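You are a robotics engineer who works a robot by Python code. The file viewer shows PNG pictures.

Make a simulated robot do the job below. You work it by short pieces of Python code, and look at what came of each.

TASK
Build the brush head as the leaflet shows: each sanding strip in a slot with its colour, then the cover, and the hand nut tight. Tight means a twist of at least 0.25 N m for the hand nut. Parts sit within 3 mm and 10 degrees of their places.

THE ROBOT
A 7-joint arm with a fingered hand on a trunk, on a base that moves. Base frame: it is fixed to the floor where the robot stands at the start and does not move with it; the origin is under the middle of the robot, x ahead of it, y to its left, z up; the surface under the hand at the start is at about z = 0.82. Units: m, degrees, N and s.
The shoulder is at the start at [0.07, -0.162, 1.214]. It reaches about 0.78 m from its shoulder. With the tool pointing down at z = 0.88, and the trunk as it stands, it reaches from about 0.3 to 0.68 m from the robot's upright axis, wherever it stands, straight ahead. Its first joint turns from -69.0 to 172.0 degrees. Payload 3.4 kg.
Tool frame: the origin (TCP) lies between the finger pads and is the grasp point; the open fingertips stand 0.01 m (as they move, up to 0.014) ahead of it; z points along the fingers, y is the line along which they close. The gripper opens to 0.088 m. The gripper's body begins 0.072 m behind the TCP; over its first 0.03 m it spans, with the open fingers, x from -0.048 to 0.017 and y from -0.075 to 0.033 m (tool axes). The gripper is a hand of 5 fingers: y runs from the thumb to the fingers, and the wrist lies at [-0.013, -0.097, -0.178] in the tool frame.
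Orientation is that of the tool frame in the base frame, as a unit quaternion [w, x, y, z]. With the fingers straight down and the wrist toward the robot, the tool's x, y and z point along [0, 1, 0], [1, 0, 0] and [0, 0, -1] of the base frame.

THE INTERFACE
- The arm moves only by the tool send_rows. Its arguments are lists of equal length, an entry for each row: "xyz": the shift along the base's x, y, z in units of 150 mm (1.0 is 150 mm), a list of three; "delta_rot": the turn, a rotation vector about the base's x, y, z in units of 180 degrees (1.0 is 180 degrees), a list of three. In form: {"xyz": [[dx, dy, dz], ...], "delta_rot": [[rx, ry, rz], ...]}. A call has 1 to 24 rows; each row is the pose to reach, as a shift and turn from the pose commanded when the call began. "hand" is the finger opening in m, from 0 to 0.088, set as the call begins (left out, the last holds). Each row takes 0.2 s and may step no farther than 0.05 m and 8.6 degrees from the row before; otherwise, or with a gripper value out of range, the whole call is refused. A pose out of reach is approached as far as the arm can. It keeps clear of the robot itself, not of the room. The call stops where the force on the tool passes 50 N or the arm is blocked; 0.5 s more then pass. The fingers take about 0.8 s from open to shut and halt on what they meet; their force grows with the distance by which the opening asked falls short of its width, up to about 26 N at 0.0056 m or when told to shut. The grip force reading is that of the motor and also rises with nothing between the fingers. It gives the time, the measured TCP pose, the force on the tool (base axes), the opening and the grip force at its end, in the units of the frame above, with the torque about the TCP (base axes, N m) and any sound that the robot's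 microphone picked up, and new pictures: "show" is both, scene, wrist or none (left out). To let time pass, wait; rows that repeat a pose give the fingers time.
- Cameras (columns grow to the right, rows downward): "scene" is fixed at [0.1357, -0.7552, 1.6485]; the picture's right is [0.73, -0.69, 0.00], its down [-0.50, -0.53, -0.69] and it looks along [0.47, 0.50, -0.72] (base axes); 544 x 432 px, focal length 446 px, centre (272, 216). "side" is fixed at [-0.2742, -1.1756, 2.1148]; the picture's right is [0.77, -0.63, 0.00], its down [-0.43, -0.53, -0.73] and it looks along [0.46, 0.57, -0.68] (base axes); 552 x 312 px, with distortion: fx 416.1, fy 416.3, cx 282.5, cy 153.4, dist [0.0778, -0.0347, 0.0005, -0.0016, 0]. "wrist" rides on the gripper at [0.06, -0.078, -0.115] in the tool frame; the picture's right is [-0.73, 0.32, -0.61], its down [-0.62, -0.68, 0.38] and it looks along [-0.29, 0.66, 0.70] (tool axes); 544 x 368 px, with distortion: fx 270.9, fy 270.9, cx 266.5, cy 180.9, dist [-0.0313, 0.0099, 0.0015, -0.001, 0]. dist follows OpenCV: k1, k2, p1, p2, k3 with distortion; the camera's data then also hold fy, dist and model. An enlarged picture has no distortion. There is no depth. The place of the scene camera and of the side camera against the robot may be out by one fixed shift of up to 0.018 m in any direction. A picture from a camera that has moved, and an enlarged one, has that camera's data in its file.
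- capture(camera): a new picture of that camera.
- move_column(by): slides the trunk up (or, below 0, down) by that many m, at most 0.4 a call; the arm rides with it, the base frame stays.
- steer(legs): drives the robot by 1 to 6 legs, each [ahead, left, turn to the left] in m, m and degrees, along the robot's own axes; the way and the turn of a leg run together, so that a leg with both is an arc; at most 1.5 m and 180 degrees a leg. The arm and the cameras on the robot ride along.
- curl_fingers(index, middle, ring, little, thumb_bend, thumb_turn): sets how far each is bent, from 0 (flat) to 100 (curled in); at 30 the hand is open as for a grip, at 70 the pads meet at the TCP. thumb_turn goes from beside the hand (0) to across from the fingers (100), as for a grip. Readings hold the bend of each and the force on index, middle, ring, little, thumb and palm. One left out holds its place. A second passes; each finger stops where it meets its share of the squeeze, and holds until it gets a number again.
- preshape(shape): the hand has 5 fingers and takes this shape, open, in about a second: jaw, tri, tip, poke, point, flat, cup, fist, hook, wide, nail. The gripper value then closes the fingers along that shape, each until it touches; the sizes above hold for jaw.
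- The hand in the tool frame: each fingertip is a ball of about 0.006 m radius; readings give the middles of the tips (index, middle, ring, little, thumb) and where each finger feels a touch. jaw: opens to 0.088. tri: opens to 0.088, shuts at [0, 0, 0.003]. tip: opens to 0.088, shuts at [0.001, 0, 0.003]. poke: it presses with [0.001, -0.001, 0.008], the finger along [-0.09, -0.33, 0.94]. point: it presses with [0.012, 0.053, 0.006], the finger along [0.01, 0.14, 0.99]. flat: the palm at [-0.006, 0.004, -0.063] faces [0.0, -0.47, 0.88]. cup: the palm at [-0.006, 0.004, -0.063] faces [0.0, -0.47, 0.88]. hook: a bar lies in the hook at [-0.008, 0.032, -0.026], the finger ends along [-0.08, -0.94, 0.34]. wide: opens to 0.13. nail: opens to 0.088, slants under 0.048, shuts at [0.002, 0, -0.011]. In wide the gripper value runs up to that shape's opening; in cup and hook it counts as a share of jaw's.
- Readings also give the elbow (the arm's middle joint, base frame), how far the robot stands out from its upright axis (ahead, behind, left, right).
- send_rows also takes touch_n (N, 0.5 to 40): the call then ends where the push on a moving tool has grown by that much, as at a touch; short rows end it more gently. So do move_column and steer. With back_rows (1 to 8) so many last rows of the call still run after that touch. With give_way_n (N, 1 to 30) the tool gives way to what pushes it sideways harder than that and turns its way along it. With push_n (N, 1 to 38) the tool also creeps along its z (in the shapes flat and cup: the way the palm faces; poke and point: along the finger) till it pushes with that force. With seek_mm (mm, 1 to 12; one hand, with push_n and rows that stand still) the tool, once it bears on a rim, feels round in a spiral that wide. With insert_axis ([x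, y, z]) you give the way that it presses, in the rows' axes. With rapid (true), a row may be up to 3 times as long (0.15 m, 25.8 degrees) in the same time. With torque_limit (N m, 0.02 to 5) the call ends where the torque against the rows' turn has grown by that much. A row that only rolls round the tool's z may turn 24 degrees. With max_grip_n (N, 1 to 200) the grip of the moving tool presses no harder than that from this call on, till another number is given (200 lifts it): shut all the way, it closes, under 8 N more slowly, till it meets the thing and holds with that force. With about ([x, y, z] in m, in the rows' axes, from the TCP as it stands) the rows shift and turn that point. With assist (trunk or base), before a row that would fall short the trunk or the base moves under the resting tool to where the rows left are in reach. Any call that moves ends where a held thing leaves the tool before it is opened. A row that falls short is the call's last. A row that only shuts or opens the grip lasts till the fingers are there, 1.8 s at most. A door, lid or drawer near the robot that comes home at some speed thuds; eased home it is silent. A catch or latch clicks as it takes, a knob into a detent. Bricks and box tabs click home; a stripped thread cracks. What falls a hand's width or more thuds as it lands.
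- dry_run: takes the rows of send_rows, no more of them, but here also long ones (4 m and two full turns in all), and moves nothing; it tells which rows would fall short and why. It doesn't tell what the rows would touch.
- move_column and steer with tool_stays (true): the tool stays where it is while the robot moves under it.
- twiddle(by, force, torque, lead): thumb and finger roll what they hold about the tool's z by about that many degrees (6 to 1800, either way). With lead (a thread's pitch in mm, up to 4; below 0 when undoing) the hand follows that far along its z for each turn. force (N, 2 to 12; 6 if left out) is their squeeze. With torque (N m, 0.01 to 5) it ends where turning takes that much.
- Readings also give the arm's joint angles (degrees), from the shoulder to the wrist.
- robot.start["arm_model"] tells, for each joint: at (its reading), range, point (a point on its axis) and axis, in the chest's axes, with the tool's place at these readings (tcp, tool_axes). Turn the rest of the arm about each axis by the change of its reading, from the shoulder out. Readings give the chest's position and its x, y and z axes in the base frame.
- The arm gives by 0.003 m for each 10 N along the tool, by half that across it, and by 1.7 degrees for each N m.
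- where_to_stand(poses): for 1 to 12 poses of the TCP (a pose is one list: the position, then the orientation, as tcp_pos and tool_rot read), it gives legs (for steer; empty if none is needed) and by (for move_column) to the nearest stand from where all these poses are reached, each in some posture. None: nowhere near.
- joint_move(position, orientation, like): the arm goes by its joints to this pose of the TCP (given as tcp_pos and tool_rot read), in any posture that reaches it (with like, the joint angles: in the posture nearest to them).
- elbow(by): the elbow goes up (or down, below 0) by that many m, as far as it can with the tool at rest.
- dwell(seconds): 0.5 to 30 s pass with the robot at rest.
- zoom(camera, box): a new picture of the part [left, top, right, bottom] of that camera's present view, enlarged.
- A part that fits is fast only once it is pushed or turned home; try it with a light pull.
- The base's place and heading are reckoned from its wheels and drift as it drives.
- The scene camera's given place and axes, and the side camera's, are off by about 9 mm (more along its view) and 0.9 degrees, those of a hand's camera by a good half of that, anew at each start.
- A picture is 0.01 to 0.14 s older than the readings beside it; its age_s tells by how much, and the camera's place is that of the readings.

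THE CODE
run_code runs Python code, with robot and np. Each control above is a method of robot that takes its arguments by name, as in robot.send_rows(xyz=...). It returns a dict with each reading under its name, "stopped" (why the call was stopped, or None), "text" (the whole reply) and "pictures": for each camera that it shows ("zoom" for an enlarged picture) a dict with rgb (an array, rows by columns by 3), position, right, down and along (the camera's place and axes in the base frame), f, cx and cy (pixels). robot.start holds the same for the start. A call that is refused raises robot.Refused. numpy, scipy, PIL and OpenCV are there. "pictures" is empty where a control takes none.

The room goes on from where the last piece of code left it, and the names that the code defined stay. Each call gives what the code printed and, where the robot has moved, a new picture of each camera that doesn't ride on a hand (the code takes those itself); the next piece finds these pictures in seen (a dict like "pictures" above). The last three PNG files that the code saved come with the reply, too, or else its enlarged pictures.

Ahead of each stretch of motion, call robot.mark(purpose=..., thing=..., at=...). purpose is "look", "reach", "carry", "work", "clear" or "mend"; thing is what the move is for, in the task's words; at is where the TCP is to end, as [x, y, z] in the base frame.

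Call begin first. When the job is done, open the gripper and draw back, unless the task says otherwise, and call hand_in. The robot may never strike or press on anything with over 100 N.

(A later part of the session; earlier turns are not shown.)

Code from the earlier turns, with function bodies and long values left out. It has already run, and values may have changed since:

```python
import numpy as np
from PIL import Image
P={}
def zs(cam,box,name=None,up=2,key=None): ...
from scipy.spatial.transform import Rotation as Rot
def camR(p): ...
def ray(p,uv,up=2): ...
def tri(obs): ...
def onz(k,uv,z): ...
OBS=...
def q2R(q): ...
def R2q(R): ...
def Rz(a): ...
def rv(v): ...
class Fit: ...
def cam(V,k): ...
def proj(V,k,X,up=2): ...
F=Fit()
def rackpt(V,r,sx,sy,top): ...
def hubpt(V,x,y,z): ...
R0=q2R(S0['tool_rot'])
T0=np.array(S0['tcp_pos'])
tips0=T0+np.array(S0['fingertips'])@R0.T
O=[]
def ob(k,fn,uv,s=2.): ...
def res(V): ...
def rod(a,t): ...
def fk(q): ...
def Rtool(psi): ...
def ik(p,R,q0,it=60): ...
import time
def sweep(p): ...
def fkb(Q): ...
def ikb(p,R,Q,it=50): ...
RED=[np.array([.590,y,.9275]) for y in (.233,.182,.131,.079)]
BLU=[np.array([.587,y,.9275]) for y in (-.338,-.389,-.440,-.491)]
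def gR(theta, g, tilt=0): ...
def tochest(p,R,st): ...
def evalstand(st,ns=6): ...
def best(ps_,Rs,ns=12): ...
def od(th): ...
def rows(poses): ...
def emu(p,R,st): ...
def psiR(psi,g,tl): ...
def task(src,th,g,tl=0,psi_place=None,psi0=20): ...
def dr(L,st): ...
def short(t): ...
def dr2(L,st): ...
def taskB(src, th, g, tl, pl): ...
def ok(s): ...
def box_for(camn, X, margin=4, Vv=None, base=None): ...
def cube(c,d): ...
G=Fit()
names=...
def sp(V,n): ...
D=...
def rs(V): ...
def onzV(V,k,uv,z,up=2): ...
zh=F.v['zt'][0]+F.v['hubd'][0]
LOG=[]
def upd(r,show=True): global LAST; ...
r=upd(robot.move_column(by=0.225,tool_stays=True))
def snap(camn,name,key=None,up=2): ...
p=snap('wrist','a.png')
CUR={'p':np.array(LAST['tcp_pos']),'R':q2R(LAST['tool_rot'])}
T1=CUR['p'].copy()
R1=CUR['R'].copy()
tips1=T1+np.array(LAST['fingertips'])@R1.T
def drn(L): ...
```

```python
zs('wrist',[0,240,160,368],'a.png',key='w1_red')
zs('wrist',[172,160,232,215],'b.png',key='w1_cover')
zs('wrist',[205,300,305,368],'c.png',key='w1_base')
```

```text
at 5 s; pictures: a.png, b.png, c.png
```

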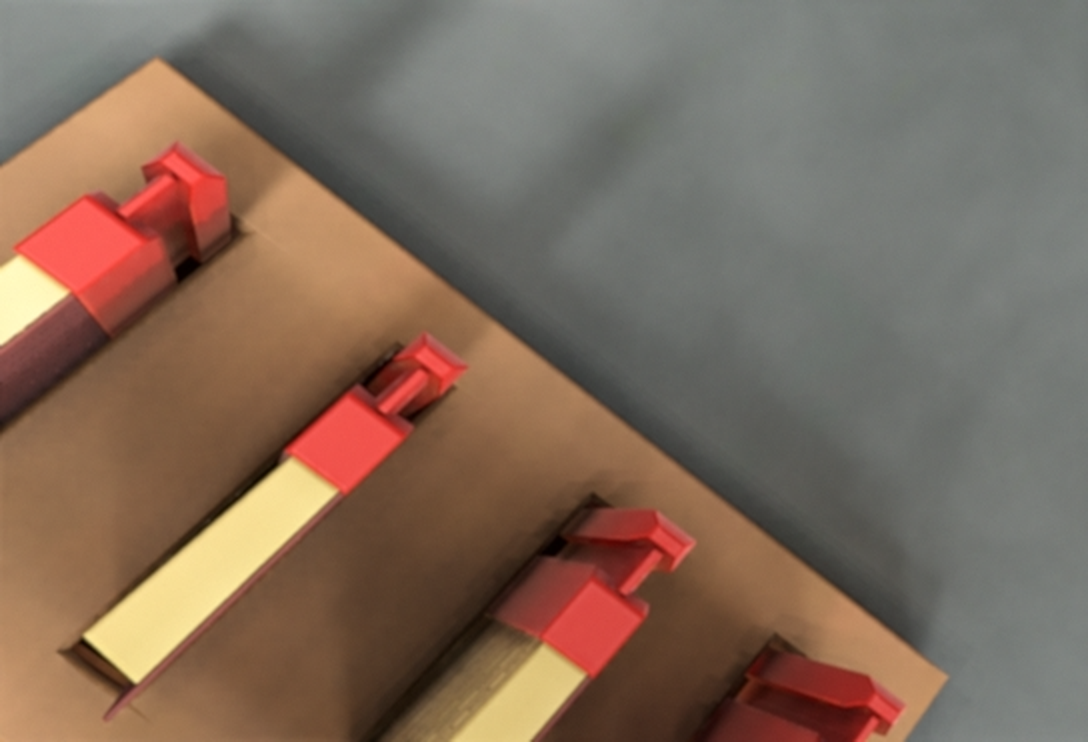

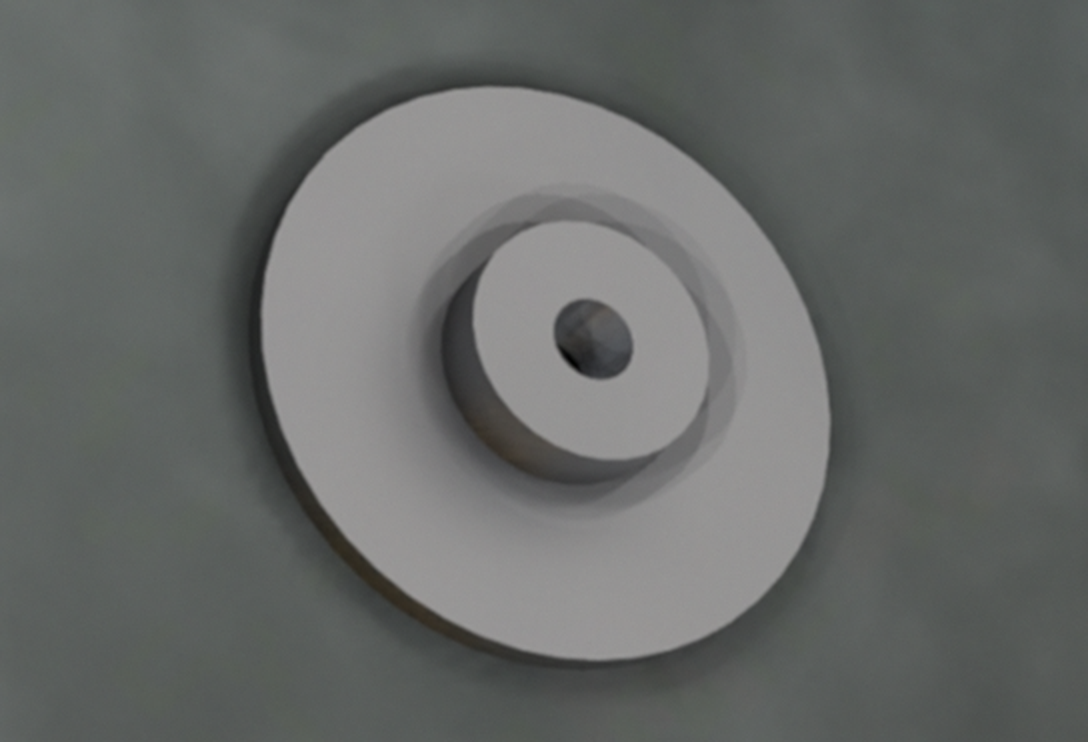

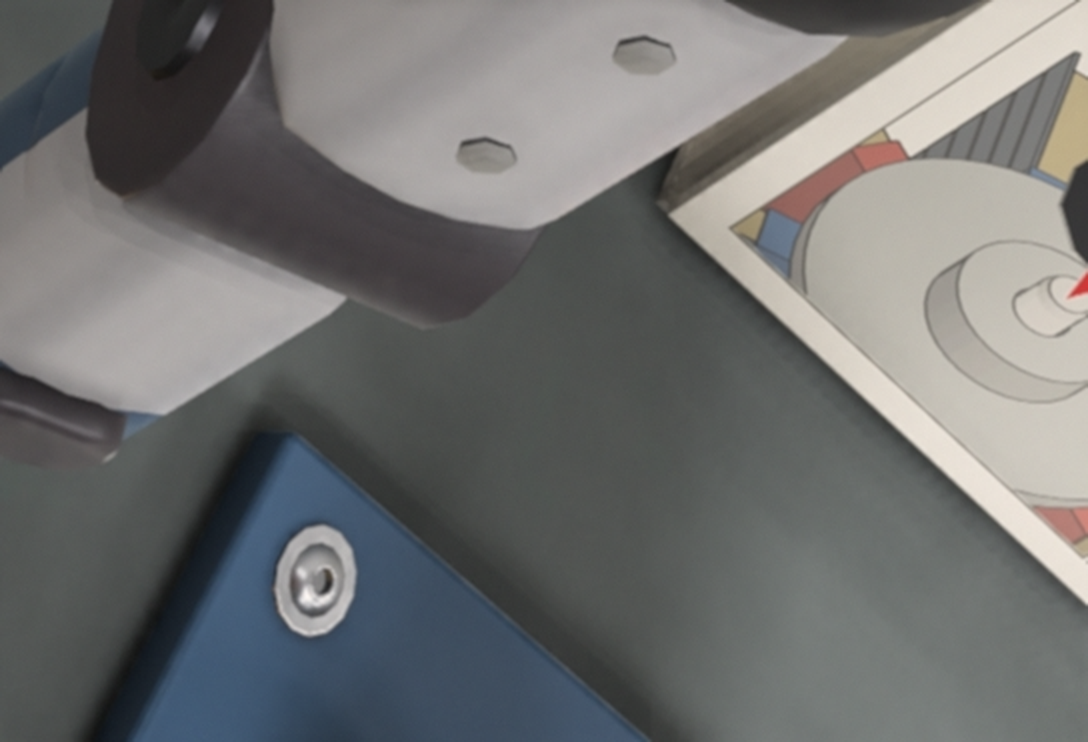

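```python
from scipy.spatial.transform import Slerp
from scipy.interpolate import PchipInterpolator
def sync(r=None):
    r=r or LAST;CUR['p']=np.array(r['tcp_pos']);CUR['R']=q2R(r['tool_rot'])
def path(W,step=.04,ang=7.8,ease=True,nmin=1):
    # smooth path from the present pose through the waypoints W=[(p,R),...]
    W=[(CUR['p'],CUR['R'])]+list(W)
    ps=np.array([w[0] for w in W]);Rs=Rot.from_matrix(np.array([w[1] for w in W]))
    d=np.array([max(np.linalg.norm(ps[i+1]-ps[i])/step,np.degrees((Rs[i+1]*Rs[i].inv()).magnitude())/ang,1e-3) for i in range(len(W)-1)])
    s=np.r_[0,np.cumsum(d)]
    f=PchipInterpolator(s,ps) if len(W)>2 else (lambda t:ps[0]+np.outer(t/s[-1],ps[1]-ps[0]))
    sl=Slerp(s,Rs)
    tt=np.linspace(0,s[-1],600);pp=f(tt);rr=sl(tt)
    dd=np.maximum(np.linalg.norm(np.diff(pp,axis=0),axis=1)/step,np.degrees((rr[1:]*rr[:-1].inv()).magnitude())/ang)+1e-9
    c=np.r_[0,np.cumsum(dd)];tot=c[-1]
    if ease and tot>2.5:
        n=max(nmin,int(np.ceil(tot+1.0)));w=np.ones(n);w[0]=.55;w[-1]=.45
    else:
        n=max(nmin,int(np.ceil(tot)));w=np.ones(n)
    t=np.clip(np.interp(np.cumsum(w)/w.sum()*tot,c,tt),0,s[-1])
    return list(zip(f(t),sl(t).as_matrix()))
def dry(L):
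    if len(L)>24:
        idx=np.unique(np.round(np.linspace(0,len(L)-1,24)).astype(int));L=[L[i] for i in idx]
    return short(robot.dry_run(**rows(L))['text'].split('\nfingertips')[0])
def go(L,check=True,**kw):
    if check:
        d=dry(L)
        if d!='OK': raise RuntimeError('dry run: '+d)
    while L:
        n=len(L) if len(L)<=24 else (len(L)+1)//2
        r=upd(robot.send_rows(**rows(L[:n]),**kw));sync();L=L[n:]
        if r['stopped']: print(r['text'][:400]);break
    return r
robot.mark(purpose='reach',thing='red sanding strip',at=[0.592,0.182,0.915])
r=upd(robot.preshape(shape='tri'));sync();print(r['bend'],r['fingertips'])
L=path([(np.array([.605,.175,1.04]),gR(160,'A',8)),(np.array([.590,.182,.965]),gR(180,'A',10))])
print(len(L));r=go(L,hand=0.036);print(r['bend'],r['fingertips'])
p=snap('wrist','a.png')
```

```text
t 6.4 stop None tcp [0.6839, 0.1431, 1.1663] q [-0.001, 0.656, 0.755, 0.001] F [0.2, 0.5, -0.8] T [-0.02, 0.01, 0.0] w 0.0863 g 0.0 ff [0.1, 0.1, 0.0, 0.1, 0.0, 0.1] J [99.3, 7.2, -119.5, 112.3, 50.5, -74.0, 118.4]
[31.0, 30.0, 92.0, 92.0, 30.0, 97.0] [[0.007, 0.0491, 0.0021], [-0.007, 0.0507, 0.0025], [-0.0204, -0.0057, -0.0417], [-0.0312, -0.0068, -0.0465], [0.0005, -0.0498, 0.0009]]
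12
t 9.3 stop None tcp [0.5889, 0.1796, 0.9658] q [0.087, 0.001, 0.996, 0.001] F [0.6, 0.6, 1.0] T [0.0, 0.0, -0.04] w 0.0354 g 0.1 ff [0.0, 0.0, 0.0, 0.0, 0.0, 0.0] J [62.9, 11.2, -120.2, 92.8, 20.4, -30.4, 39.9]
[54.0, 54.0, 95.0, 96.0, 55.0, 100.0] [[0.0073, 0.0225, 0.0029], [-0.0073, 0.0244, 0.0042], [-0.0211, -0.0061, -0.046], [-0.0312, -0.0069, -0.0519], [-0.0001, -0.0255, 0.0027]]
at 9 s; pictures: scene, side, a.png
```

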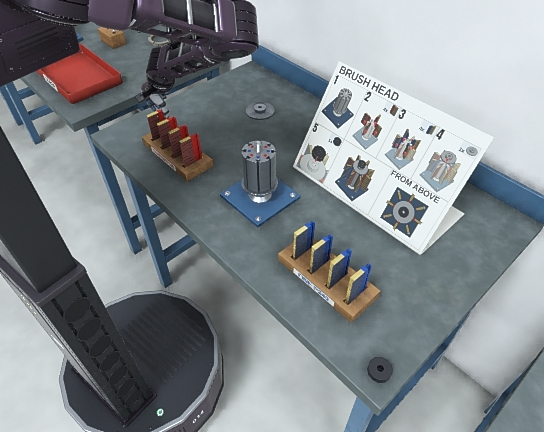

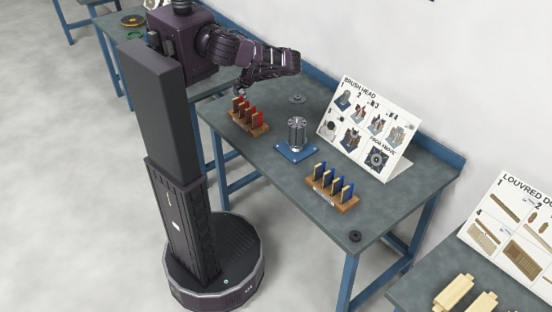

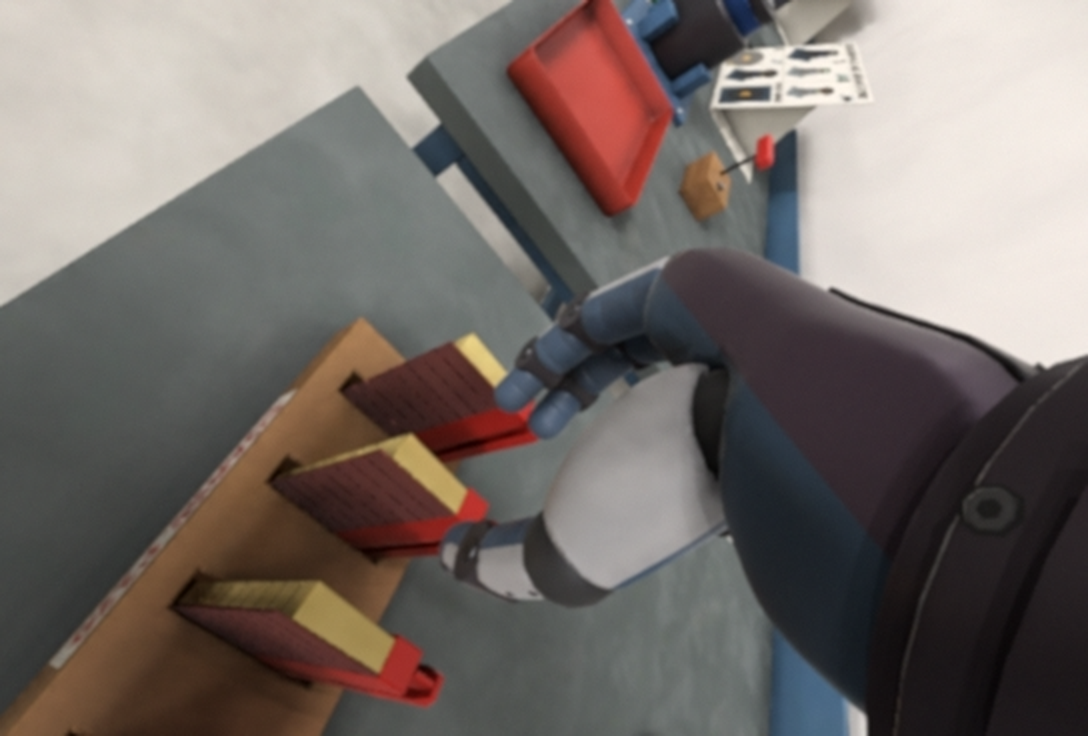

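```python
T2=CUR['p'].copy();R2=CUR['R'].copy();tips2=T2+np.array(LAST['fingertips'])@R2.T
zs('wrist',[120,150,285,290],'a.png',key='w2_a')
zs('wrist',[75,265,230,365],'b.png',key='w2_b')
zs('scene',box_for('scene',cube(T2+[0,0,-.01],[.03,.035,.04])),'c.png',key='s_fing2')
zs('wrist',[165,30,235,80],key='w2_corner')
print(proj(F.v,'s_fing2',tips2),proj(F.v,'w2_a',tips2))
```

```text
[[433.6858 359.4878]
 [500.5816 313.1661]
 [570.6723 104.6739]
 [611.989   43.6498]
 [633.2587 459.4411]] [[ 824.4174  262.6239]
 [ 913.2527  329.9715]
 [1300.5606  525.1941]
 [1436.0847  587.4035]
 [ 703.0627  682.3248]]
at 9 s; pictures: a.png, b.png, c.png
```

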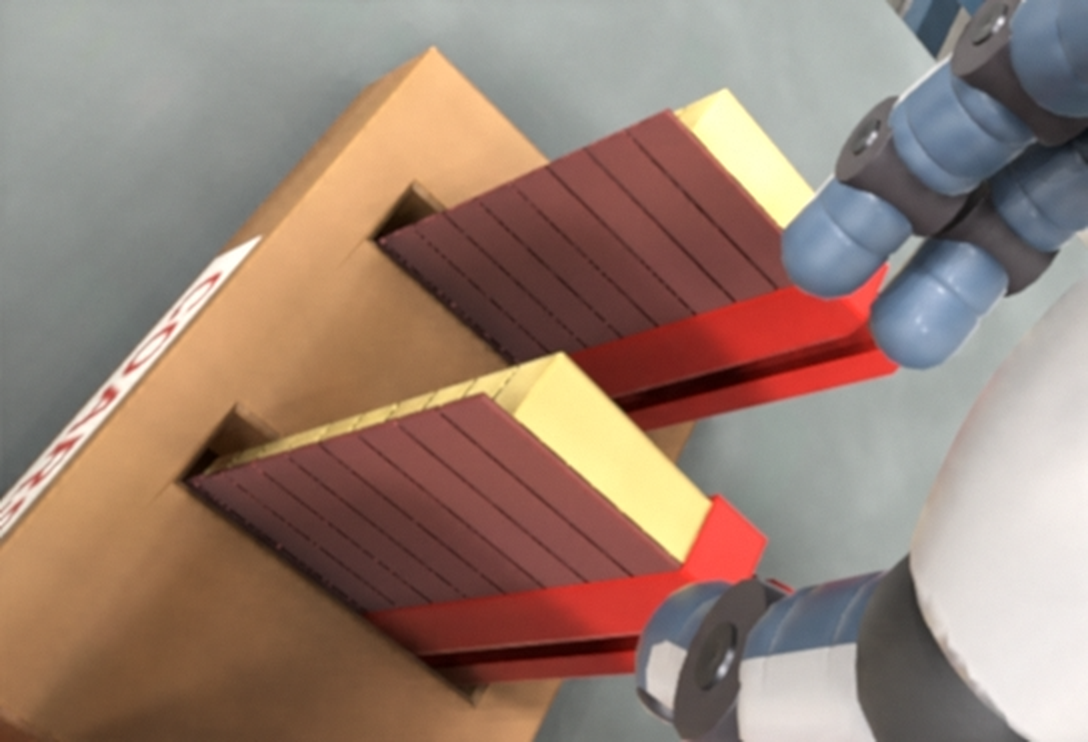

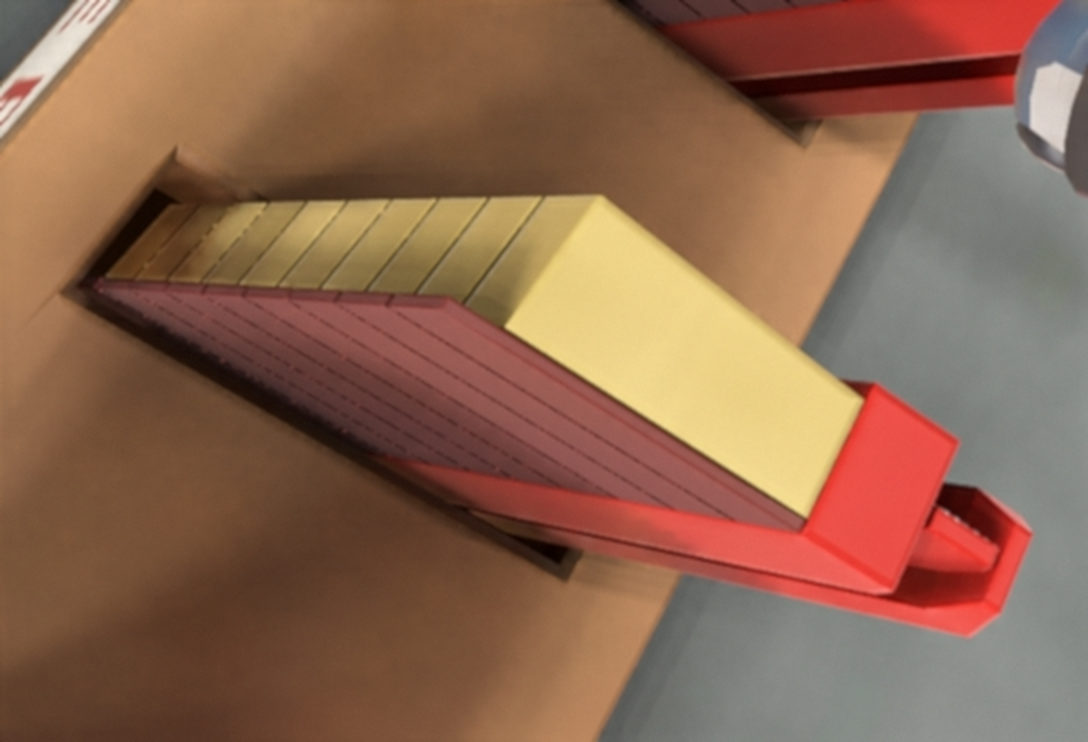

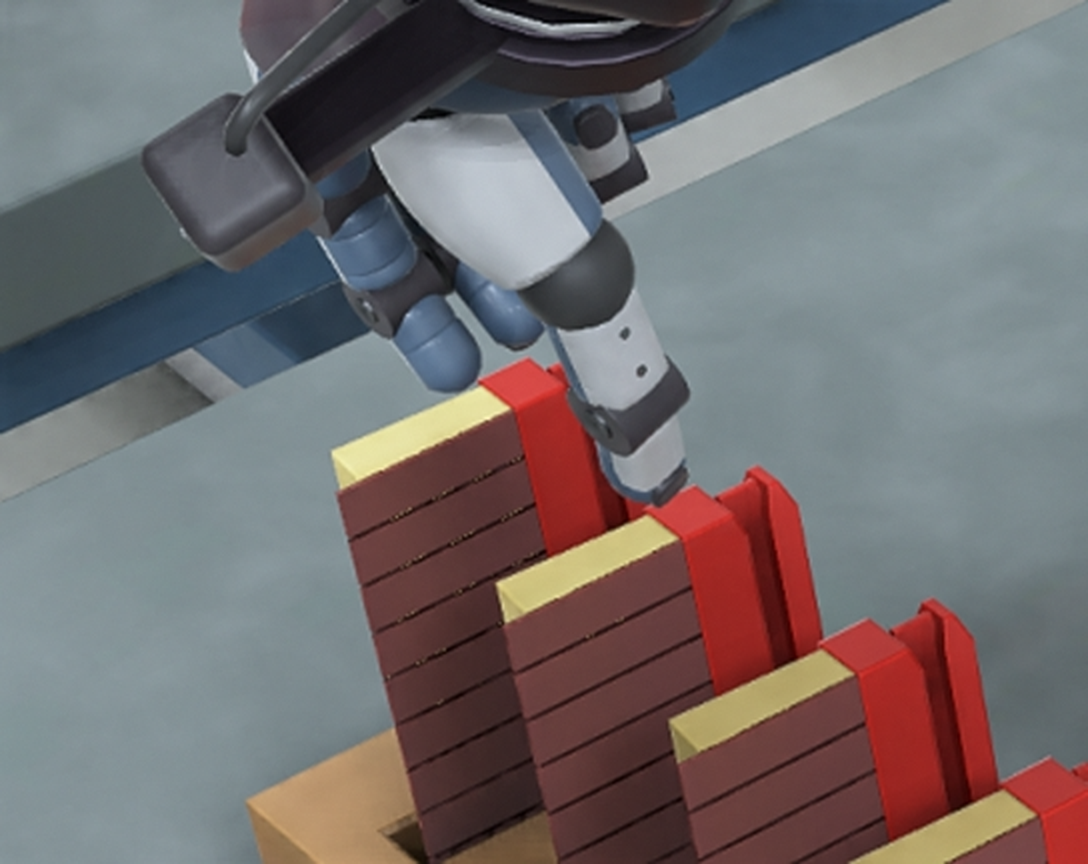

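```python
C=Fit()
for k in('s_t','s_r','w_t','w_r','zt','rr','rb','rk','hub','plate','hubd','cov','nut'): C.v[k]=F.v[k].copy();C.pr[k]=F.pr[k]
C.add('odo',[0,0,0],[.004,.004,.006])
DIM=dict(bv=.0059,bu=.0115,ch=.0012,cl=.004,yv=.0047,yl=.0305,fb=.0228,fbt=.0212,ff=.0172,fft=.019,fv=.0049,fvt=.0031,tl=.005,nv=.0008,nz=.0004,pl=.0365,pt=.0007,L=.099)
for k,v in DIM.items(): C.add(k,v,.002)
C.add('hs',.1027,.01)
for i,s in enumerate(RED+BLU): C.add(f'p{i}',[s[0]+.016,s[1]],.02);C.add(f'r{i}',[0,0,0],[.012,.012,.015])
def odo(V,X):
    return (np.asarray(X)-[.24,0,0])@Rz(V['odo'][2]).T+[.24+V['odo'][0],V['odo'][1],0]
def cam(V,k):
    p=P[k]
    if '_R' not in p: p['_R']=camR(p)
    R=p['_R'];o=np.array(p['position'],float)
    if k[0]=='s': return o+V['s_t'],R@rv(V['s_r'])
    if k[0]=='d': return o+V['d_t'],R@rv(V['d_r'])
    o,R=o+R@V['w_t'],R@rv(V['w_r'])
    if k.startswith('w0') and 'odo' in V: o,R=odo(V,o),Rz(V['odo'][2])@R
    g=k.split('_')[0]
    if 'e'+g in V: o=o+V['e'+g][:3];R=rv(V['e'+g][3:])@R
    return o,R
def spose(V,i): return np.r_[V[f'p{i}'],V['zt']+V['hs']],rv(V[f'r{i}'])@Rz(np.pi)
def spw(V,i,n):
    t,R=spose(V,i)
    return t+R@(np.array([V['pl'][0],V['yv'][0]+V['pt'][0]/2,0]) if n=='pap' else np.array(sp(V,n)))
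O2=[o for o in O[:19]]+[o for o in O[39:] if not (o[0] in('s_fing0','w0_fing','w0_thumb'))]
def ob(k,fn,uv,s=2.): O2.append((k,fn,np.array(uv,float),s))
def obs_strip(k,i,d,s=2.):
    for n,uv in d.items(): ob(k,lambda V,i=i,n=n:spw(V,i,n),uv,s)
for i in range(4):
    for nm,n in((f'r{i+1}_oL','yo-'),(f'r{i+1}_iR','yi+')):
        for k,uv in OBS[nm]: obs_strip(k,i,{n:uv})
for nm,n in(('b1_oL','yo-'),('b1_iL','yi-')):
    for k,uv in OBS[nm]: obs_strip(k,4,{n:uv})
obs_strip('s_blue',5,{'yo-':(402,249),'yi-':(486,191),'yi+':(510,211)});obs_strip('s_blue',6,{'yo-':(548,365),'yi-':(632,305),'yi+':(657,326)})
for k,i in(('s_b3top',7),('w0_r0top',0),('w0_b0top',4)): obs_strip(k,i,D[k],5)
ob('w2_a',lambda V:rackpt(V,'rr',-1,1,1),(433,45));ob('s_fing2',lambda V:rackpt(V,'rr',-1,1,1),(246,803))
obs_strip('w2_a',0,{'yo-':(725,88),'pap':(670,110)});obs_strip('w2_a',1,{'yo-':(562,351),'yo+':(513,415),'yi-':(712,503),'yi+':(683,563),'bo-':(720,495),'bi-':(768,541),'bo+':(681,570),'pap':(485,394)})
obs_strip('w2_b',2,{'yo-':(603,195),'yo+':(504,326),'yi-':(864,400),'yi+':(805,518),'bo-':(876,383),'bi-':(959,441),'bi+':(890,591),'bo+':(803,532),'tb-':(1032,531),'tb+':(1001,610),'pap':(449,299)},3)
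obs_strip('s_fing2',0,{'yo-':(331,451),'yi-':(483,385),'yi+':(511,408),'bo-':(478,381),'bi-':(527,359)});obs_strip('s_fing2',1,{'yo-':(496,583),'yi+':(680,539),'yi-':(650,515)});obs_strip('s_fing2',2,{'yo-':(668,720),'yi+':(853,672),'yi-':(822,650),'bi-':(865,618)})
ob('w1_red',lambda V:rackpt(V,'rr',1,1,1),(158,57));ob('w1_red',lambda V:rackpt(V,'rr',1,-1,1),(949,678))
obs_strip('w1_red',0,{'yi-':(18,255),'yi+':(70,291),'bo-':(13,248),'bo+':(77,294)});obs_strip('w1_red',1,{'yo-':(82,637),'yo+':(135,684),'yi-':(290,457),'yi+':(339,491),'pap':(106,719)});obs_strip('w1_red',2,{'yi-':(543,643),'yi+':(586,673)})
ob('w1_cover',lambda V:np.r_[V['cov'][:2],V['zt']+V['cov'][2]],(593,339));ob('w1_base',lambda V:hubpt(V,V['plate'][2],V['plate'][2],V['plate'][1]),(315,580),3)
for k,i,uv,s in [('s_fing0',2,(613,537),4),('s_fing0',1,(560,520),8),('w0_fing',0,(316,385),6),('w0_fing',1,(433,492),6),('w0_fing',2,(575,572),8)]: ob(k,lambda V,i=i:odo(V,tips0[i]),uv,s)
for k,tp,i,uv,s in [('s_fing1',tips1,0,(698,322),2),('s_fing1',tips1,1,(757,351),2),('s_fing1',tips1,2,(812,354),2),('s_fing1',tips1,3,(853,285),3),('s_fing1',tips1,4,(301,530),4),('s_fing2',tips2,0,(449,359),2),('s_fing2',tips2,1,(513,317),2),('s_fing2',tips2,4,(647,470),5),('w2_a',tips2,0,(831,248),2),('w2_a',tips2,1,(919,319),2)]: ob(k,lambda V,X=tp[i]:X,uv,s)
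for g in('w0','w1','w2'): C.add('e'+g,np.zeros(6),[.0002]*3+[.001]*3)
def res2(V): return np.concatenate([(proj(V,k,fn(V))-uv)/s for k,fn,uv,s in O2])
t0=time.time();r=C.solve(res2,show=True,nfev=25);print(time.time()-t0)
e=res2(C.v).reshape(-1,2)
for o,a in zip(O2,e):
    if np.abs(a).max()>1.6: print(o[0],o[2],a)
print(e[-15:].round(1).tolist())
```

```text
s_t [ 0.0031 -0.0036  0.0038] +- [0.0032 0.002  0.0015]
s_r [-0.0235 -0.0151 -0.013 ] +- [0.0015 0.0024 0.002 ]
w_t [ 0.0048  0.0024 -0.0046] +- [0.0004 0.0005 0.0005]
w_r [ 0.0124  0.0054 -0.0213] +- [0.0022 0.0018 0.0019]
zt [0.8228] +- [0.0007]
rr [0.6001 0.1579 0.0135] +- [0.0003 0.0005 0.003 ]
rb [ 0.607  -0.42    0.0113] +- [0.0017 0.0008 0.0035]
rk [0.0892 0.2185 0.025 ] +- [0.0003 0.0004 0.0004]
hub [ 0.6633 -0.13    0.0134] +- [0.0009 0.0005 0.0033]
plate [0.1479 0.0118 0.0599] +- [0.0006 0.0005 0.0002]
hubd [0.1548 0.0224] +- [0.0005 0.0001]
cov [0.9151 0.1595 0.0161] +- [0.0008 0.001  0.0008]
nut [ 0.5253 -0.6333  0.0137  0.0229  0.0312] +- [0.0023 0.0009 0.0003 0.0001 0.0037]
odo [ 0.0013 -0.0005  0.0013] +- [0.0006 0.0009 0.0017]
bv [0.0059] +- [0.0001]
bu [0.0118] +- [0.0002]
ch [0.0014] +- [0.0002]
cl [0.0041] +- [0.0003]
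yv [0.0049] +- [0.0001]
yl [0.0303] +- [0.0001]
fb [0.0233] +- [0.0003]
fbt [0.0216] +- [0.0002]
ff [0.0175] +- [0.0002]
fft [0.0194] +- [0.0002]
fv [0.005] +- [0.0001]
fvt [0.0031] +- [0.0001]
tl [0.0049] +- [0.0003]
nv [0.0008] +- [0.0001]
nz [0.0004] +- [0.0002]
pl [0.0353] +- [0.0002]
pt [0.0019] +- [0.0004]
L [0.099] +- [0.002]
hs [0.104] +- [0.0004]
p0 [0.6052 0.2359] +- [0.0003 0.0004]
r0 [-0.0001  0.0019  0.0089] +- [0.0096 0.007  0.0055]
p1 [0.6058 0.1841] +- [0.0003 0.0004]
r1 [ 0.0041 -0.0019 -0.0081] +- [0.0111 0.0074 0.0059]
p2 [0.6063 0.1327] +- [0.0003 0.0003]
r2 [0.0035 0.002  0.0014] +- [0.0109 0.0071 0.0048]
p3 [0.6072 0.0808] +- [0.0005 0.0005]
r3 [ 0.0005  0.0003 -0.0051] +- [0.0119 0.0106 0.0128]
p4 [ 0.6123 -0.3423] +- [0.0015 0.0008]
r4 [-0.0028 -0.0042 -0.0107] +- [0.0111 0.0083 0.0093]
p5 [ 0.613  -0.3942] +- [0.0016 0.0009]
r5 [-0.0003  0.0009 -0.0089] +- [0.0119 0.0115 0.0135]
p6 [ 0.6134 -0.4458] +- [0.0018 0.0009]
r6 [-0.      0.0024 -0.0114] +- [0.0119 0.0116 0.0137]
p7 [ 0.6144 -0.4973] +- [0.0019 0.0009]
r7 [-0.004  -0.0068  0.0034] +- [0.0111 0.0086 0.006 ]
ew0 [ 0.0001 -0.0001  0.     -0.0004  0.0001  0.    ] +- [0.0002 0.0002 0.0002 0.0009 0.0009 0.001 ]
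ew1 [ 0.      0.0001  0.0002  0.0002 -0.0017  0.0001] +- [0.0002 0.0002 0.0002 0.0009 0.001  0.0009]
ew2 [ 0.     -0.0001 -0.0002 -0.0013  0.0003 -0.0001] +- [0.0002 0.0002 0.0002 0.0011 0.0009 0.0009]
13.68572449684143
s_hub [920. 563.] [ 0.0088 -1.6738]
s_nut [648. 627.] [ 2.0263 -0.8331]
s_b3top [655. 437.] [0.0172 1.6736]
s_b3top [416. 442.] [-1.1229 -1.6742]
s_b3top [ 82. 700.] [0.9946 2.1104]
s_b3top [208. 818.] [ 0.3626 -1.7155]
w0_r0top [287. 363.] [-1.2286 -2.0044]
w0_b0top [532. 580.] [ 0.1757 -2.1209]
w2_a [513. 415.] [ 3.0835 -0.776 ]
w2_b [603. 195.] [-3.2154  1.0535]
w2_b [504. 326.] [ 2.9658 -0.543 ]
w2_b [864. 400.] [ 1.6264 -2.3162]
s_fing2 [822. 650.] [-1.0561 -1.7193]
w1_red [ 18. 255.] [-0.7367 -1.6705]
w1_red [ 82. 637.] [0.2742 2.1142]
w1_cover [593. 339.] [ 2.0485 -0.2642]
s_fing0 [613. 537.] [1.4595 1.7112]
w0_fing [433. 492.] [-0.7387 -1.9111]
s_fing1 [757. 351.] [-0.3178 -2.6773]
s_fing1 [853. 285.] [-2.0287  0.0172]
s_fing1 [301. 530.] [-1.8264 -2.1212]
w2_a [831. 248.] [-0.4351  1.6217]
[[1.5, 1.7], [0.6, 0.4], [0.2, 0.1], [-0.7, -1.9], [0.4, 0.8], [-0.4, 0.5], [-0.3, -2.7], [1.6, -1.6], [-2.0, 0.0], [-1.8, -2.1], [-0.3, 0.9], [1.3, -0.6], [-1.0, -1.6], [-0.4, 1.6], [-1.4, 0.1]]
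at 9 s; pictures: none, as the robot has not moved
```

```python
def grasp_pose(i,g,tl,u=.016,depth=.015,V=None):
    V=V or C.v;t,R=spose(V,i);th=180+np.degrees(V[f'r{i}'][2])
    return t+od(th)*u+[0,0,-depth],gR(th,g,tl)
gp,gRm=grasp_pose(1,'A',10);print(gp)
robot.mark(purpose='reach',thing='red sanding strip',at=gp.tolist())
r=go(path([(gp+[0,0,.022],gRm),(gp,gRm)],step=.02))
print('err',CUR['p']-gp,np.degrees(Rot.from_matrix(CUR['R']@gRm.T).as_rotvec()))
zs('wrist',[130,150,330,300],'a.png',key='w3_a')
zs('scene',box_for('scene',cube(gp+[0,0,-.01],[.03,.035,.04])),'b.png',key='s_fing3')
T3=CUR['p'].copy();R3=CUR['R'].copy();tips3=T3+np.array(LAST['fingertips'])@R3.T
print(proj(C.v,'s_fing3',tips3),proj(C.v,'w3_a',tips3))
```

```text
[0.5898 0.1842 0.9117]
t 11.3 stop None tcp [0.5898, 0.1865, 0.911] q [0.087, 0.004, 0.996, -0.001] F [-0.5, 0.8, -0.7] T [0.02, -0.02, 0.0] w 0.0354 g 0.1 ff [0.0, 0.0, 0.1, 0.1, 0.0, 0.1] J [55.3, 7.4, -120.0, 78.7, 17.6, -23.9, 38.2]
err [ 0.      0.0023 -0.0007] [-0.0742  0.0161 -0.0025]
[[442.0473 355.5311]
 [508.9325 309.6645]
 [576.5109 117.0612]
 [617.81    58.267 ]
 [633.3339 460.7842]] [[ 669.1989  225.2699]
 [ 749.7474  289.0203]
 [1096.8952  457.2383]
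 [1219.2079  514.6742]
 [ 553.3131  599.1302]]
at 11 s; pictures: scene, side, a.png, b.png
```

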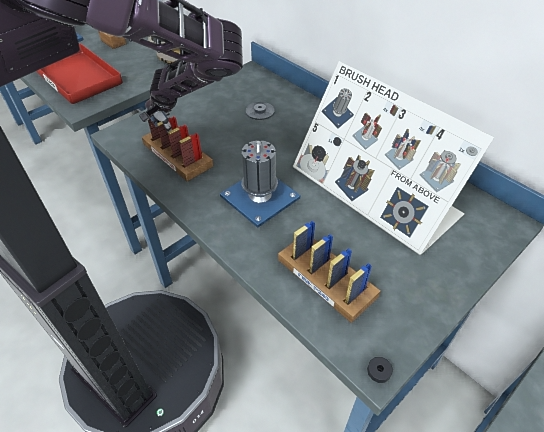

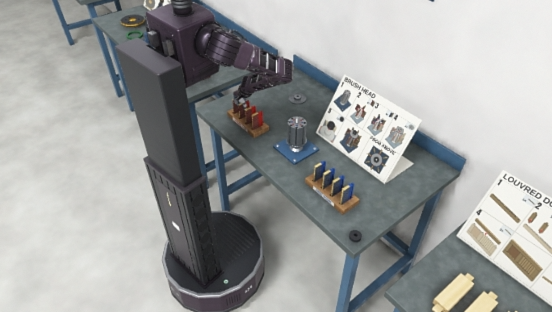

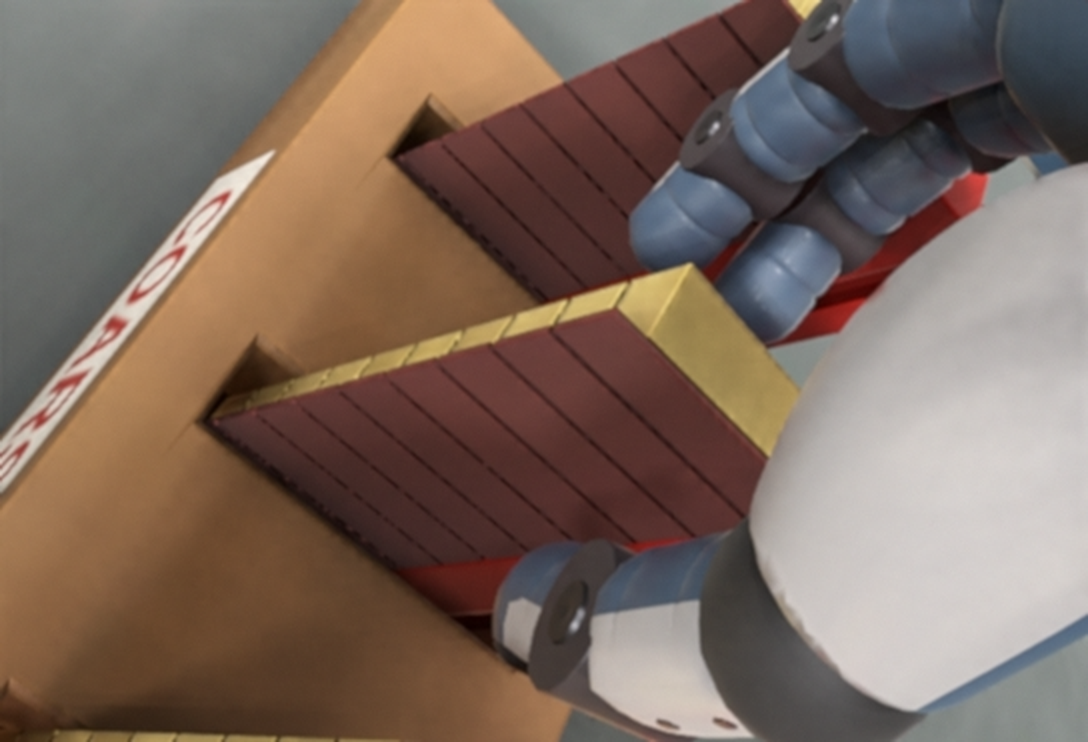

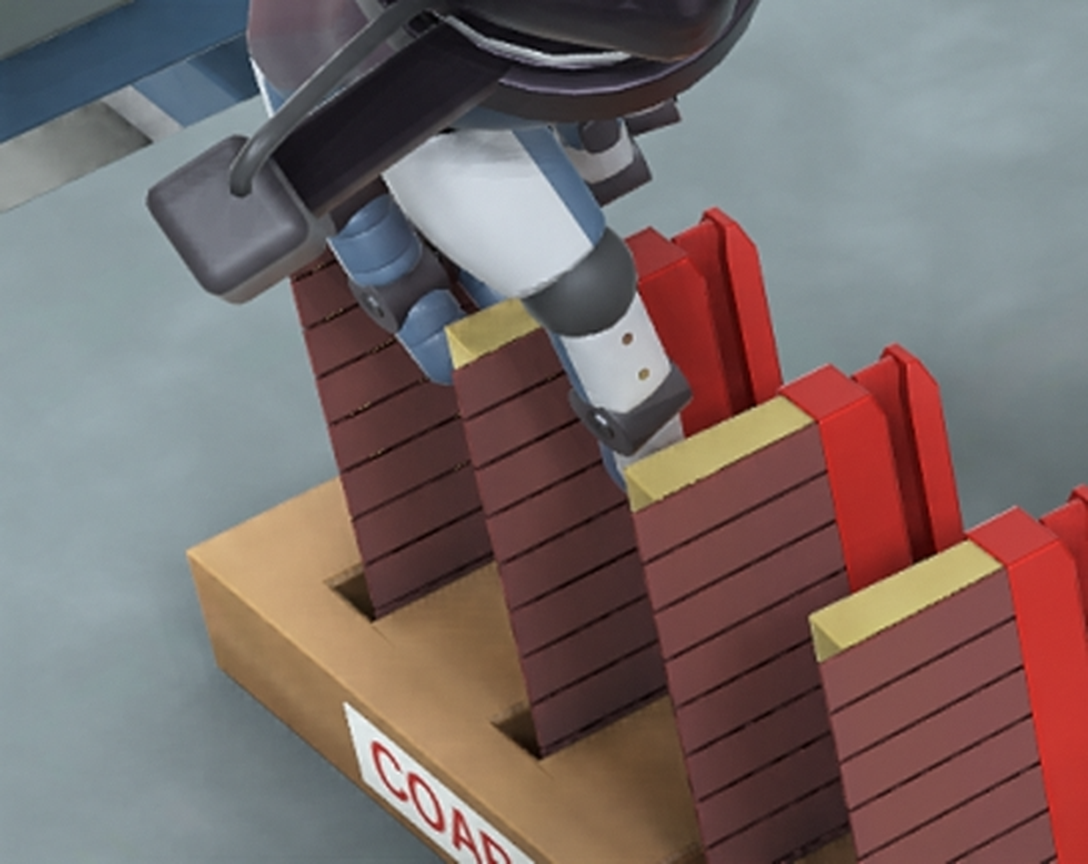

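```python
p0=P['w0_red'];MR=R0.T@camR(p0);Mt=R0.T@(p0['position']-T0);print(Mt,MR.T)
def toolfrom(p):
    R=camR(p)@MR.T;return p['position']-R@Mt,R
for k,T,R in(('w1_red',T1,R1),('w2_a',T2,R2),('w2_corner',T2,R2),('w3_a',T3,R3)):
    t,Rr=toolfrom(P[k]);print(k,(t-T)*1000,np.degrees(Rot.from_matrix(Rr@R.T).as_rotvec()))
for l in LOG[-3:]: print(l['chest position'],l['chest axes'],l['robot x, y, heading'])
print(robot.dry_run(xyz=[[0,0,0]],delta_rot=[[0,0,0]])['text']);print(tips3)
```

```text
[ 0.0606 -0.0778 -0.1145] [[-0.7255  0.3232 -0.6077]
 [-0.6246 -0.68    0.384 ]
 [-0.2891  0.6581  0.6952]]
w1_red [ 0.5833 -0.4299 -1.9008] [-0.0105  0.152  -0.1891]
w2_a [ 0.2714  1.5561 -0.4915] [ 0.1338 -0.0321 -0.0217]
w2_corner [ 0.2714  1.5561 -0.4915] [ 0.1338 -0.0321 -0.0217]
w3_a [ 1.4645  0.714  -0.5144] [ 0.0191 -0.105  -0.0772]
[0.2471, 0.0164, 1.4384] [[0.9902, 0.14, -0.0009], [-0.14, 0.9902, 0.0008], [0.001, -0.0006, 1.0]] [0.2424, 0.0135, 7.8]
[0.2464, 0.0156, 1.4392] [[0.9902, 0.14, -0.0007], [-0.14, 0.9902, 0.0008], [0.0008, -0.0007, 1.0]] [0.2424, 0.0135, 7.8]
[0.2464, 0.0156, 1.4392] [[0.9902, 0.14, -0.0007], [-0.14, 0.9902, 0.0008], [0.0008, -0.0007, 1.0]] [0.2424, 0.0135, 7.8]
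every row is in reach
fingertips at the last pose, as now bent (base frame): [[0.583, 0.21, 0.906], [0.597, 0.211, 0.909], [0.602, 0.181, 0.959], [0.611, 0.18, 0.967], [0.59, 0.162, 0.908]]
[[0.5833 0.209  0.9068]
 [0.5979 0.2108 0.9081]
 [0.6026 0.1804 0.96  ]
 [0.6115 0.1795 0.9675]
 [0.5902 0.161  0.9084]]
at 11 s; pictures: scene, side
```

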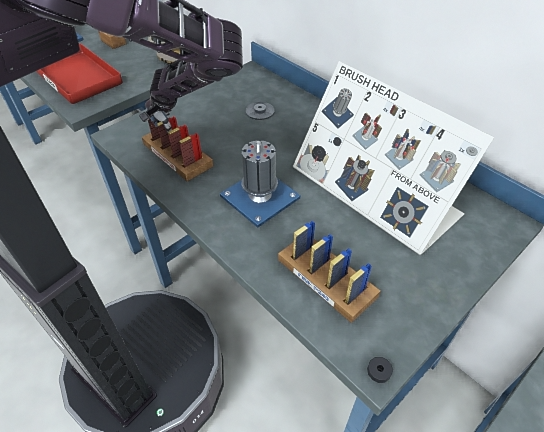

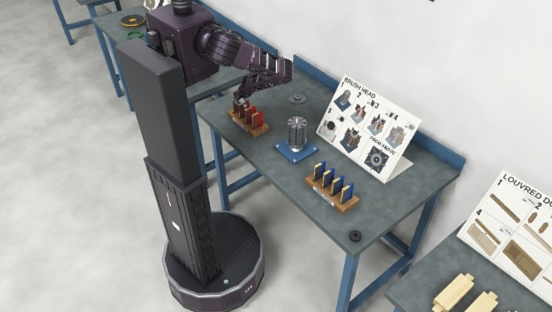

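```python
import cv2
from scipy.spatial import ConvexHull
from scipy.ndimage import map_coordinates,gaussian_filter
for k,v in dict(yvi=.0045,yvo=.0052).items(): C.add(k,v,.001)
C.v['pt']=np.array([.0007]);C.pr['pt']=(np.array([.0007]),np.array([.0002]));C.v['L']=np.array([.100]);C.pr['L']=(np.array([.1]),np.array([.004]))
DK=list(DIM)+['yvi','yvo']
def strip_parts(V):
    g={k:V[k][0] for k in DK};L=g['L'];S=(-1,1)
    back=[(u,s*g['bv'],w) for s in S for u,w in((0,0),(-g['bu']+g['ch'],0),(-g['bu'],-g['cl']),(-g['bu'],-L+g['cl']),(-g['bu']+g['ch'],-L),(0,-L))]
    yel=[(u,s*v,w) for s in S for u,v in((0,g['yvi']),(g['yl'],g['yvo'])) for w in(0,-L)]
    sl=(g['yvo']-g['yvi'])/g['yl']
    pap=[(u,g['yvi']+sl*u+t,w) for t in(0,g['pt']) for u in(0,g['pl']) for w in(0,-L)]
    foot=[(-u,s*g['fvt'],w) for s in S for u in(g['fbt'],g['fft']) for w in(0,-L)]+[(-u,s*g['fv'],w) for s in S for u in(g['fb'],g['ff']) for w in(-g['tl'],-L+g['tl'])]
    neck=[(-u,s*v,w) for s in S for u in(g['fft'],g['bu']-g['ch']) for v,w in((g['nv'],-g['nz']),(.0018,-.005),(.0018,-L+.005),(g['nv'],-L+g['nz']))]
    return [np.array(a) for a in(back,yel,pap,foot,neck)]
def hull(X):
    H=ConvexHull(X);eq=H.equations;E={}
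    for f,(s,nb) in enumerate(zip(H.simplices,H.neighbors)):
        for j in range(3):
            e=tuple(sorted(np.delete(s,j)));n2=eq[nb[j]]
            if eq[f,:3]@n2[:3]<.9995: E[e]=(eq[f],n2)
    return eq,E
def hidden(o,X,eqs,eps=.0004):
    d=o-X;Ln=np.linalg.norm(d,axis=1);d=d/Ln[:,None];out=np.zeros(len(X),bool)
    for eq in eqs:
        a=X@eq[:,:3].T+eq[:,3]+1e-4;b=d@eq[:,:3].T
        with np.errstate(divide='ignore',invalid='ignore'): t=-a/b
        lo=np.where(b<0,t,-np.inf).max(1);hi=np.where(b>0,t,np.inf).min(1)
        out|=(np.minimum(hi,Ln)-np.maximum(lo,eps)>0)&~((np.abs(b)<1e-12)&(a>0)).any(1)
    return out
SPH=np.array([[np.cos(a)*np.cos(b),np.sin(a)*np.cos(b),np.sin(b)] for a in np.arange(8)*np.pi/4 for b in(-.6,.6)]+[[0,0,1],[0,0,-1]]+[[np.cos(a),np.sin(a),0] for a in (np.arange(8)+.5)*np.pi/4])
def caps(a,b,ra,rb): return ConvexHull(np.r_[a+ra*SPH,b+rb*SPH]).equations
def hand_occ(T,R,tips):
    tips=np.array(tips);w=lambda x:T+R@np.array(x);E=[]
    for i in(0,1):
        mid=tips[i]+[0,.016,-.016];mid[1]=max(mid[1],.03)
        E+=[caps(w(tips[i]),w(mid),.0075,.0095),caps(w(mid),w([tips[i][0],.03,-.07]),.0095,.012)]
    m=tips[4]+[0,-.016,-.025]
    E+=[caps(w(tips[4]),w(m),.0095,.011),caps(w(m),w([0,-.025,-.06]),.012,.019)]
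    E+=[caps(w([-.025,.02,-.035]),w([-.025,0,-.05]),.017,.017),caps(w([-.012,-.01,-.08]),w([-.012,-.06,-.14]),.03,.04)]
    return E
OCC={}
def grad(k):
    p=P[k]
    if '_g' not in p:
        im=np.sqrt(p['rgb'].astype(float)/255)*255
        p['_g']=[gaussian_filter(im[...,c],.8) for c in range(3)]
    return p['_g']
def search(k,uv,n,rad,minc=4.):
    g=grad(k);ts=np.arange(-rad-1,rad+1.01,.25);tn=np.c_[-n[:,1],n[:,0]]
    pr=0
    for s in(-1.5,0,1.5):
        xy=uv[:,None]+ts[None,:,None]*n[:,None]+s*tn[:,None]-.5
        pr=pr+np.stack([map_coordinates(c,[xy[...,1],xy[...,0]],order=1,mode='nearest') for c in g],-1)/3
    m=np.linalg.norm(pr[:,8:]-pr[:,:-8],axis=2)/2;ts=ts[4:-4]
    w=m*np.exp(-.5*(ts/rad)**2);j=w.argmax(1);ar=np.arange(len(j));j0=j.copy()
    for _ in range(3):
        jl=np.clip(j-1,0,len(ts)-1);jr=np.clip(j+1,0,len(ts)-1);j=np.where(m[ar,jl]>m[ar,j],jl,np.where(m[ar,jr]>m[ar,j],jr,j))
    okk=(j>0)&(j<len(ts)-1)&(m[ar,j]>minc);j=np.clip(j,1,len(ts)-2)
    a,b,c=m[ar,j-1],m[ar,j],m[ar,j+1];off=np.clip(.5*(a-c)/np.minimum(a-2*b+c,-1e-9),-1,1)*.25
    return ts[j]+off,okk,b
class Body:
    # parts(V)->list of world vertex arrays ; use: indices of parts whose edges are measured
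    def __init__(s,parts,use,sil=(),lines=None): s.parts=parts;s.use=use;s.sil=sil;s.lines=lines
def measure(V,k,bodies,extra=(),rad=4,spacing=7):
    o,R=cam(V,k);H,W=P[k]['rgb'].shape[:2]
    PH=[[hull(x) for x in b.parts(V)] for b in bodies];eqs=[h[0] for ph in PH for h in ph]+list(extra)+OCC.get(k,[])
    out=[]
    for b,ph in zip(bodies,PH):
        parts=b.parts(V);off=np.cumsum([0]+[len(x) for x in parts]);Xs=np.concatenate(parts+([b.lines(V)[0]] if b.lines else []));ed=[]
        for pi in b.use:
            for (i,j),(n1,n2) in ph[pi][1].items():
                f1,f2=n1[:3]@o+n1[3]>0,n2[:3]@o+n2[3]>0
                if (f1!=f2) or (f1 and f2 and pi not in b.sil and n1[:3]@n2[:3]<.3 and False): ed.append((i+off[pi],j+off[pi]))
        if b.lines: ed+=[(i+off[-1],j+off[-1]) for i,j in b.lines(V)[1]]
        I,J,T=[],[],[];uvs=proj(V,k,Xs,1);dep=(Xs-o)@R[:,2]
        for i,j in ed:
            if min(dep[i],dep[j])<.02: continue
            ln=np.linalg.norm(uvs[i]-uvs[j]);n=int(min(ln,1500)/spacing)
            if ln<4: continue
            n=max(n,1)
            for t in (np.arange(n)+.5)/n: I.append(i);J.append(j);T.append(t)
        if not I: continue
        I,J,T=np.array(I),np.array(J),np.array(T);X=Xs[I]+(Xs[J]-Xs[I])*T[:,None];uv=proj(V,k,X,1);d=uvs[J]-uvs[I];d/=np.linalg.norm(d,axis=1)[:,None];n=np.c_[-d[:,1],d[:,0]]
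        m=(uv[:,0]>4)&(uv[:,0]<W-4)&(uv[:,1]>4)&(uv[:,1]<H-4)
        if not m.any(): continue
        m[m]=~hidden(o,X[m],eqs)
        if not m.any(): continue
        I,J,T,uv,n=I[m],J[m],T[m],uv[m],n[m];t,okk,c=search(k,uv,n,rad)
        if okk.any(): out.append(dict(k=k,b=b,I=I[okk],J=J[okk],T=T[okk],uv=(uv+t[:,None]*n)[okk],n=n[okk],w=np.minimum(c[okk]/15,1)**.5,all=uv))
    return out
def eres(V,MS,sig=1.):
    cache={};out=[]
    for m in MS:
        b=m['b']
        if id(b) not in cache: cache[id(b)]=np.concatenate(b.parts(V)+([b.lines(V)[0]] if b.lines else []))
        Xs=cache[id(b)];X=Xs[m['I']]+(Xs[m['J']]-Xs[m['I']])*m['T'][:,None]
        out.append(((proj(V,m['k'],X,1)-m['uv'])*m['n']).sum(1)*m['w']/sig)
    return np.concatenate(out)
def overlay(V,k,MS,name,up=2):
    im=cv2.resize(np.ascontiguousarray(P[k]['rgb']),None,fx=up,fy=up,interpolation=cv2.INTER_CUBIC)
    for m in MS:
        if m['k']!=k: continue
        b=m['b'];Xs=np.concatenate(b.parts(V)+([b.lines(V)[0]] if b.lines else []));X=Xs[m['I']]+(Xs[m['J']]-Xs[m['I']])*m['T'][:,None];uv=proj(V,k,X,1);e=((uv-m['uv'])*m['n']).sum(1)
        for a,ee in zip(uv,e): cv2.circle(im,(int((a[0]*up-.5)*16),int((a[1]*up-.5)*16)),28,(0,255,0) if abs(ee)<1 else (255,0,255),-1,cv2.LINE_AA,4)
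    Image.fromarray(im).save(name)
def strip_body(posefn):
    def parts(V):
        t,R=posefn(V);return [t+x@R.T for x in strip_parts(V)]
    def lines(V):
        t,R=posefn(V);g={k:V[k][0] for k in('bv','L','yvi','yvo','yl','pt','pl')};L=g['L']
        X=[(0,g['bv'],0),(0,g['bv'],-L),(0,-g['bv'],0),(0,-g['bv'],-L),(0,g['yvi'],0),(0,-g['yvi'],0),(g['yl'],g['yvo'],0)]
        return t+np.array(X)@R.T,[(4,5),(4,6)]
    return Body(parts,[0,1,2,3],lines=lines)
SB=[strip_body(lambda V,i=i:spose(V,i)) for i in range(8)]
def rack_body(r): return Body(lambda V:[np.array([rackpt(V,r,a,b,c) for a in(-1,1) for b in(-1,1) for c in(0,1)])],[0])
RB=[rack_body('rr'),rack_body('rb')]
OCC['w2_a']=OCC['w2_b']=OCC['s_fing2']=hand_occ(T2,R2,LAST['fingertips']);OCC['w3_a']=OCC['s_fing3']=hand_occ(T3,R3,LAST['fingertips'])
t0=time.time()
MS=[]
for k in('w3_a','s_st1','w2_b'): MS+=measure(C.v,k,SB[:4]+RB[:1],rad=5)
print(time.time()-t0,len(eres(C.v,MS)))
overlay(C.v,'w3_a',MS,'a.png');overlay(C.v,'s_st1',MS,'b.png');overlay(C.v,'w2_b',MS,'c.png')
```

```text
0.20822620391845703 1142
at 11 s; pictures: a.png, b.png, c.png
```

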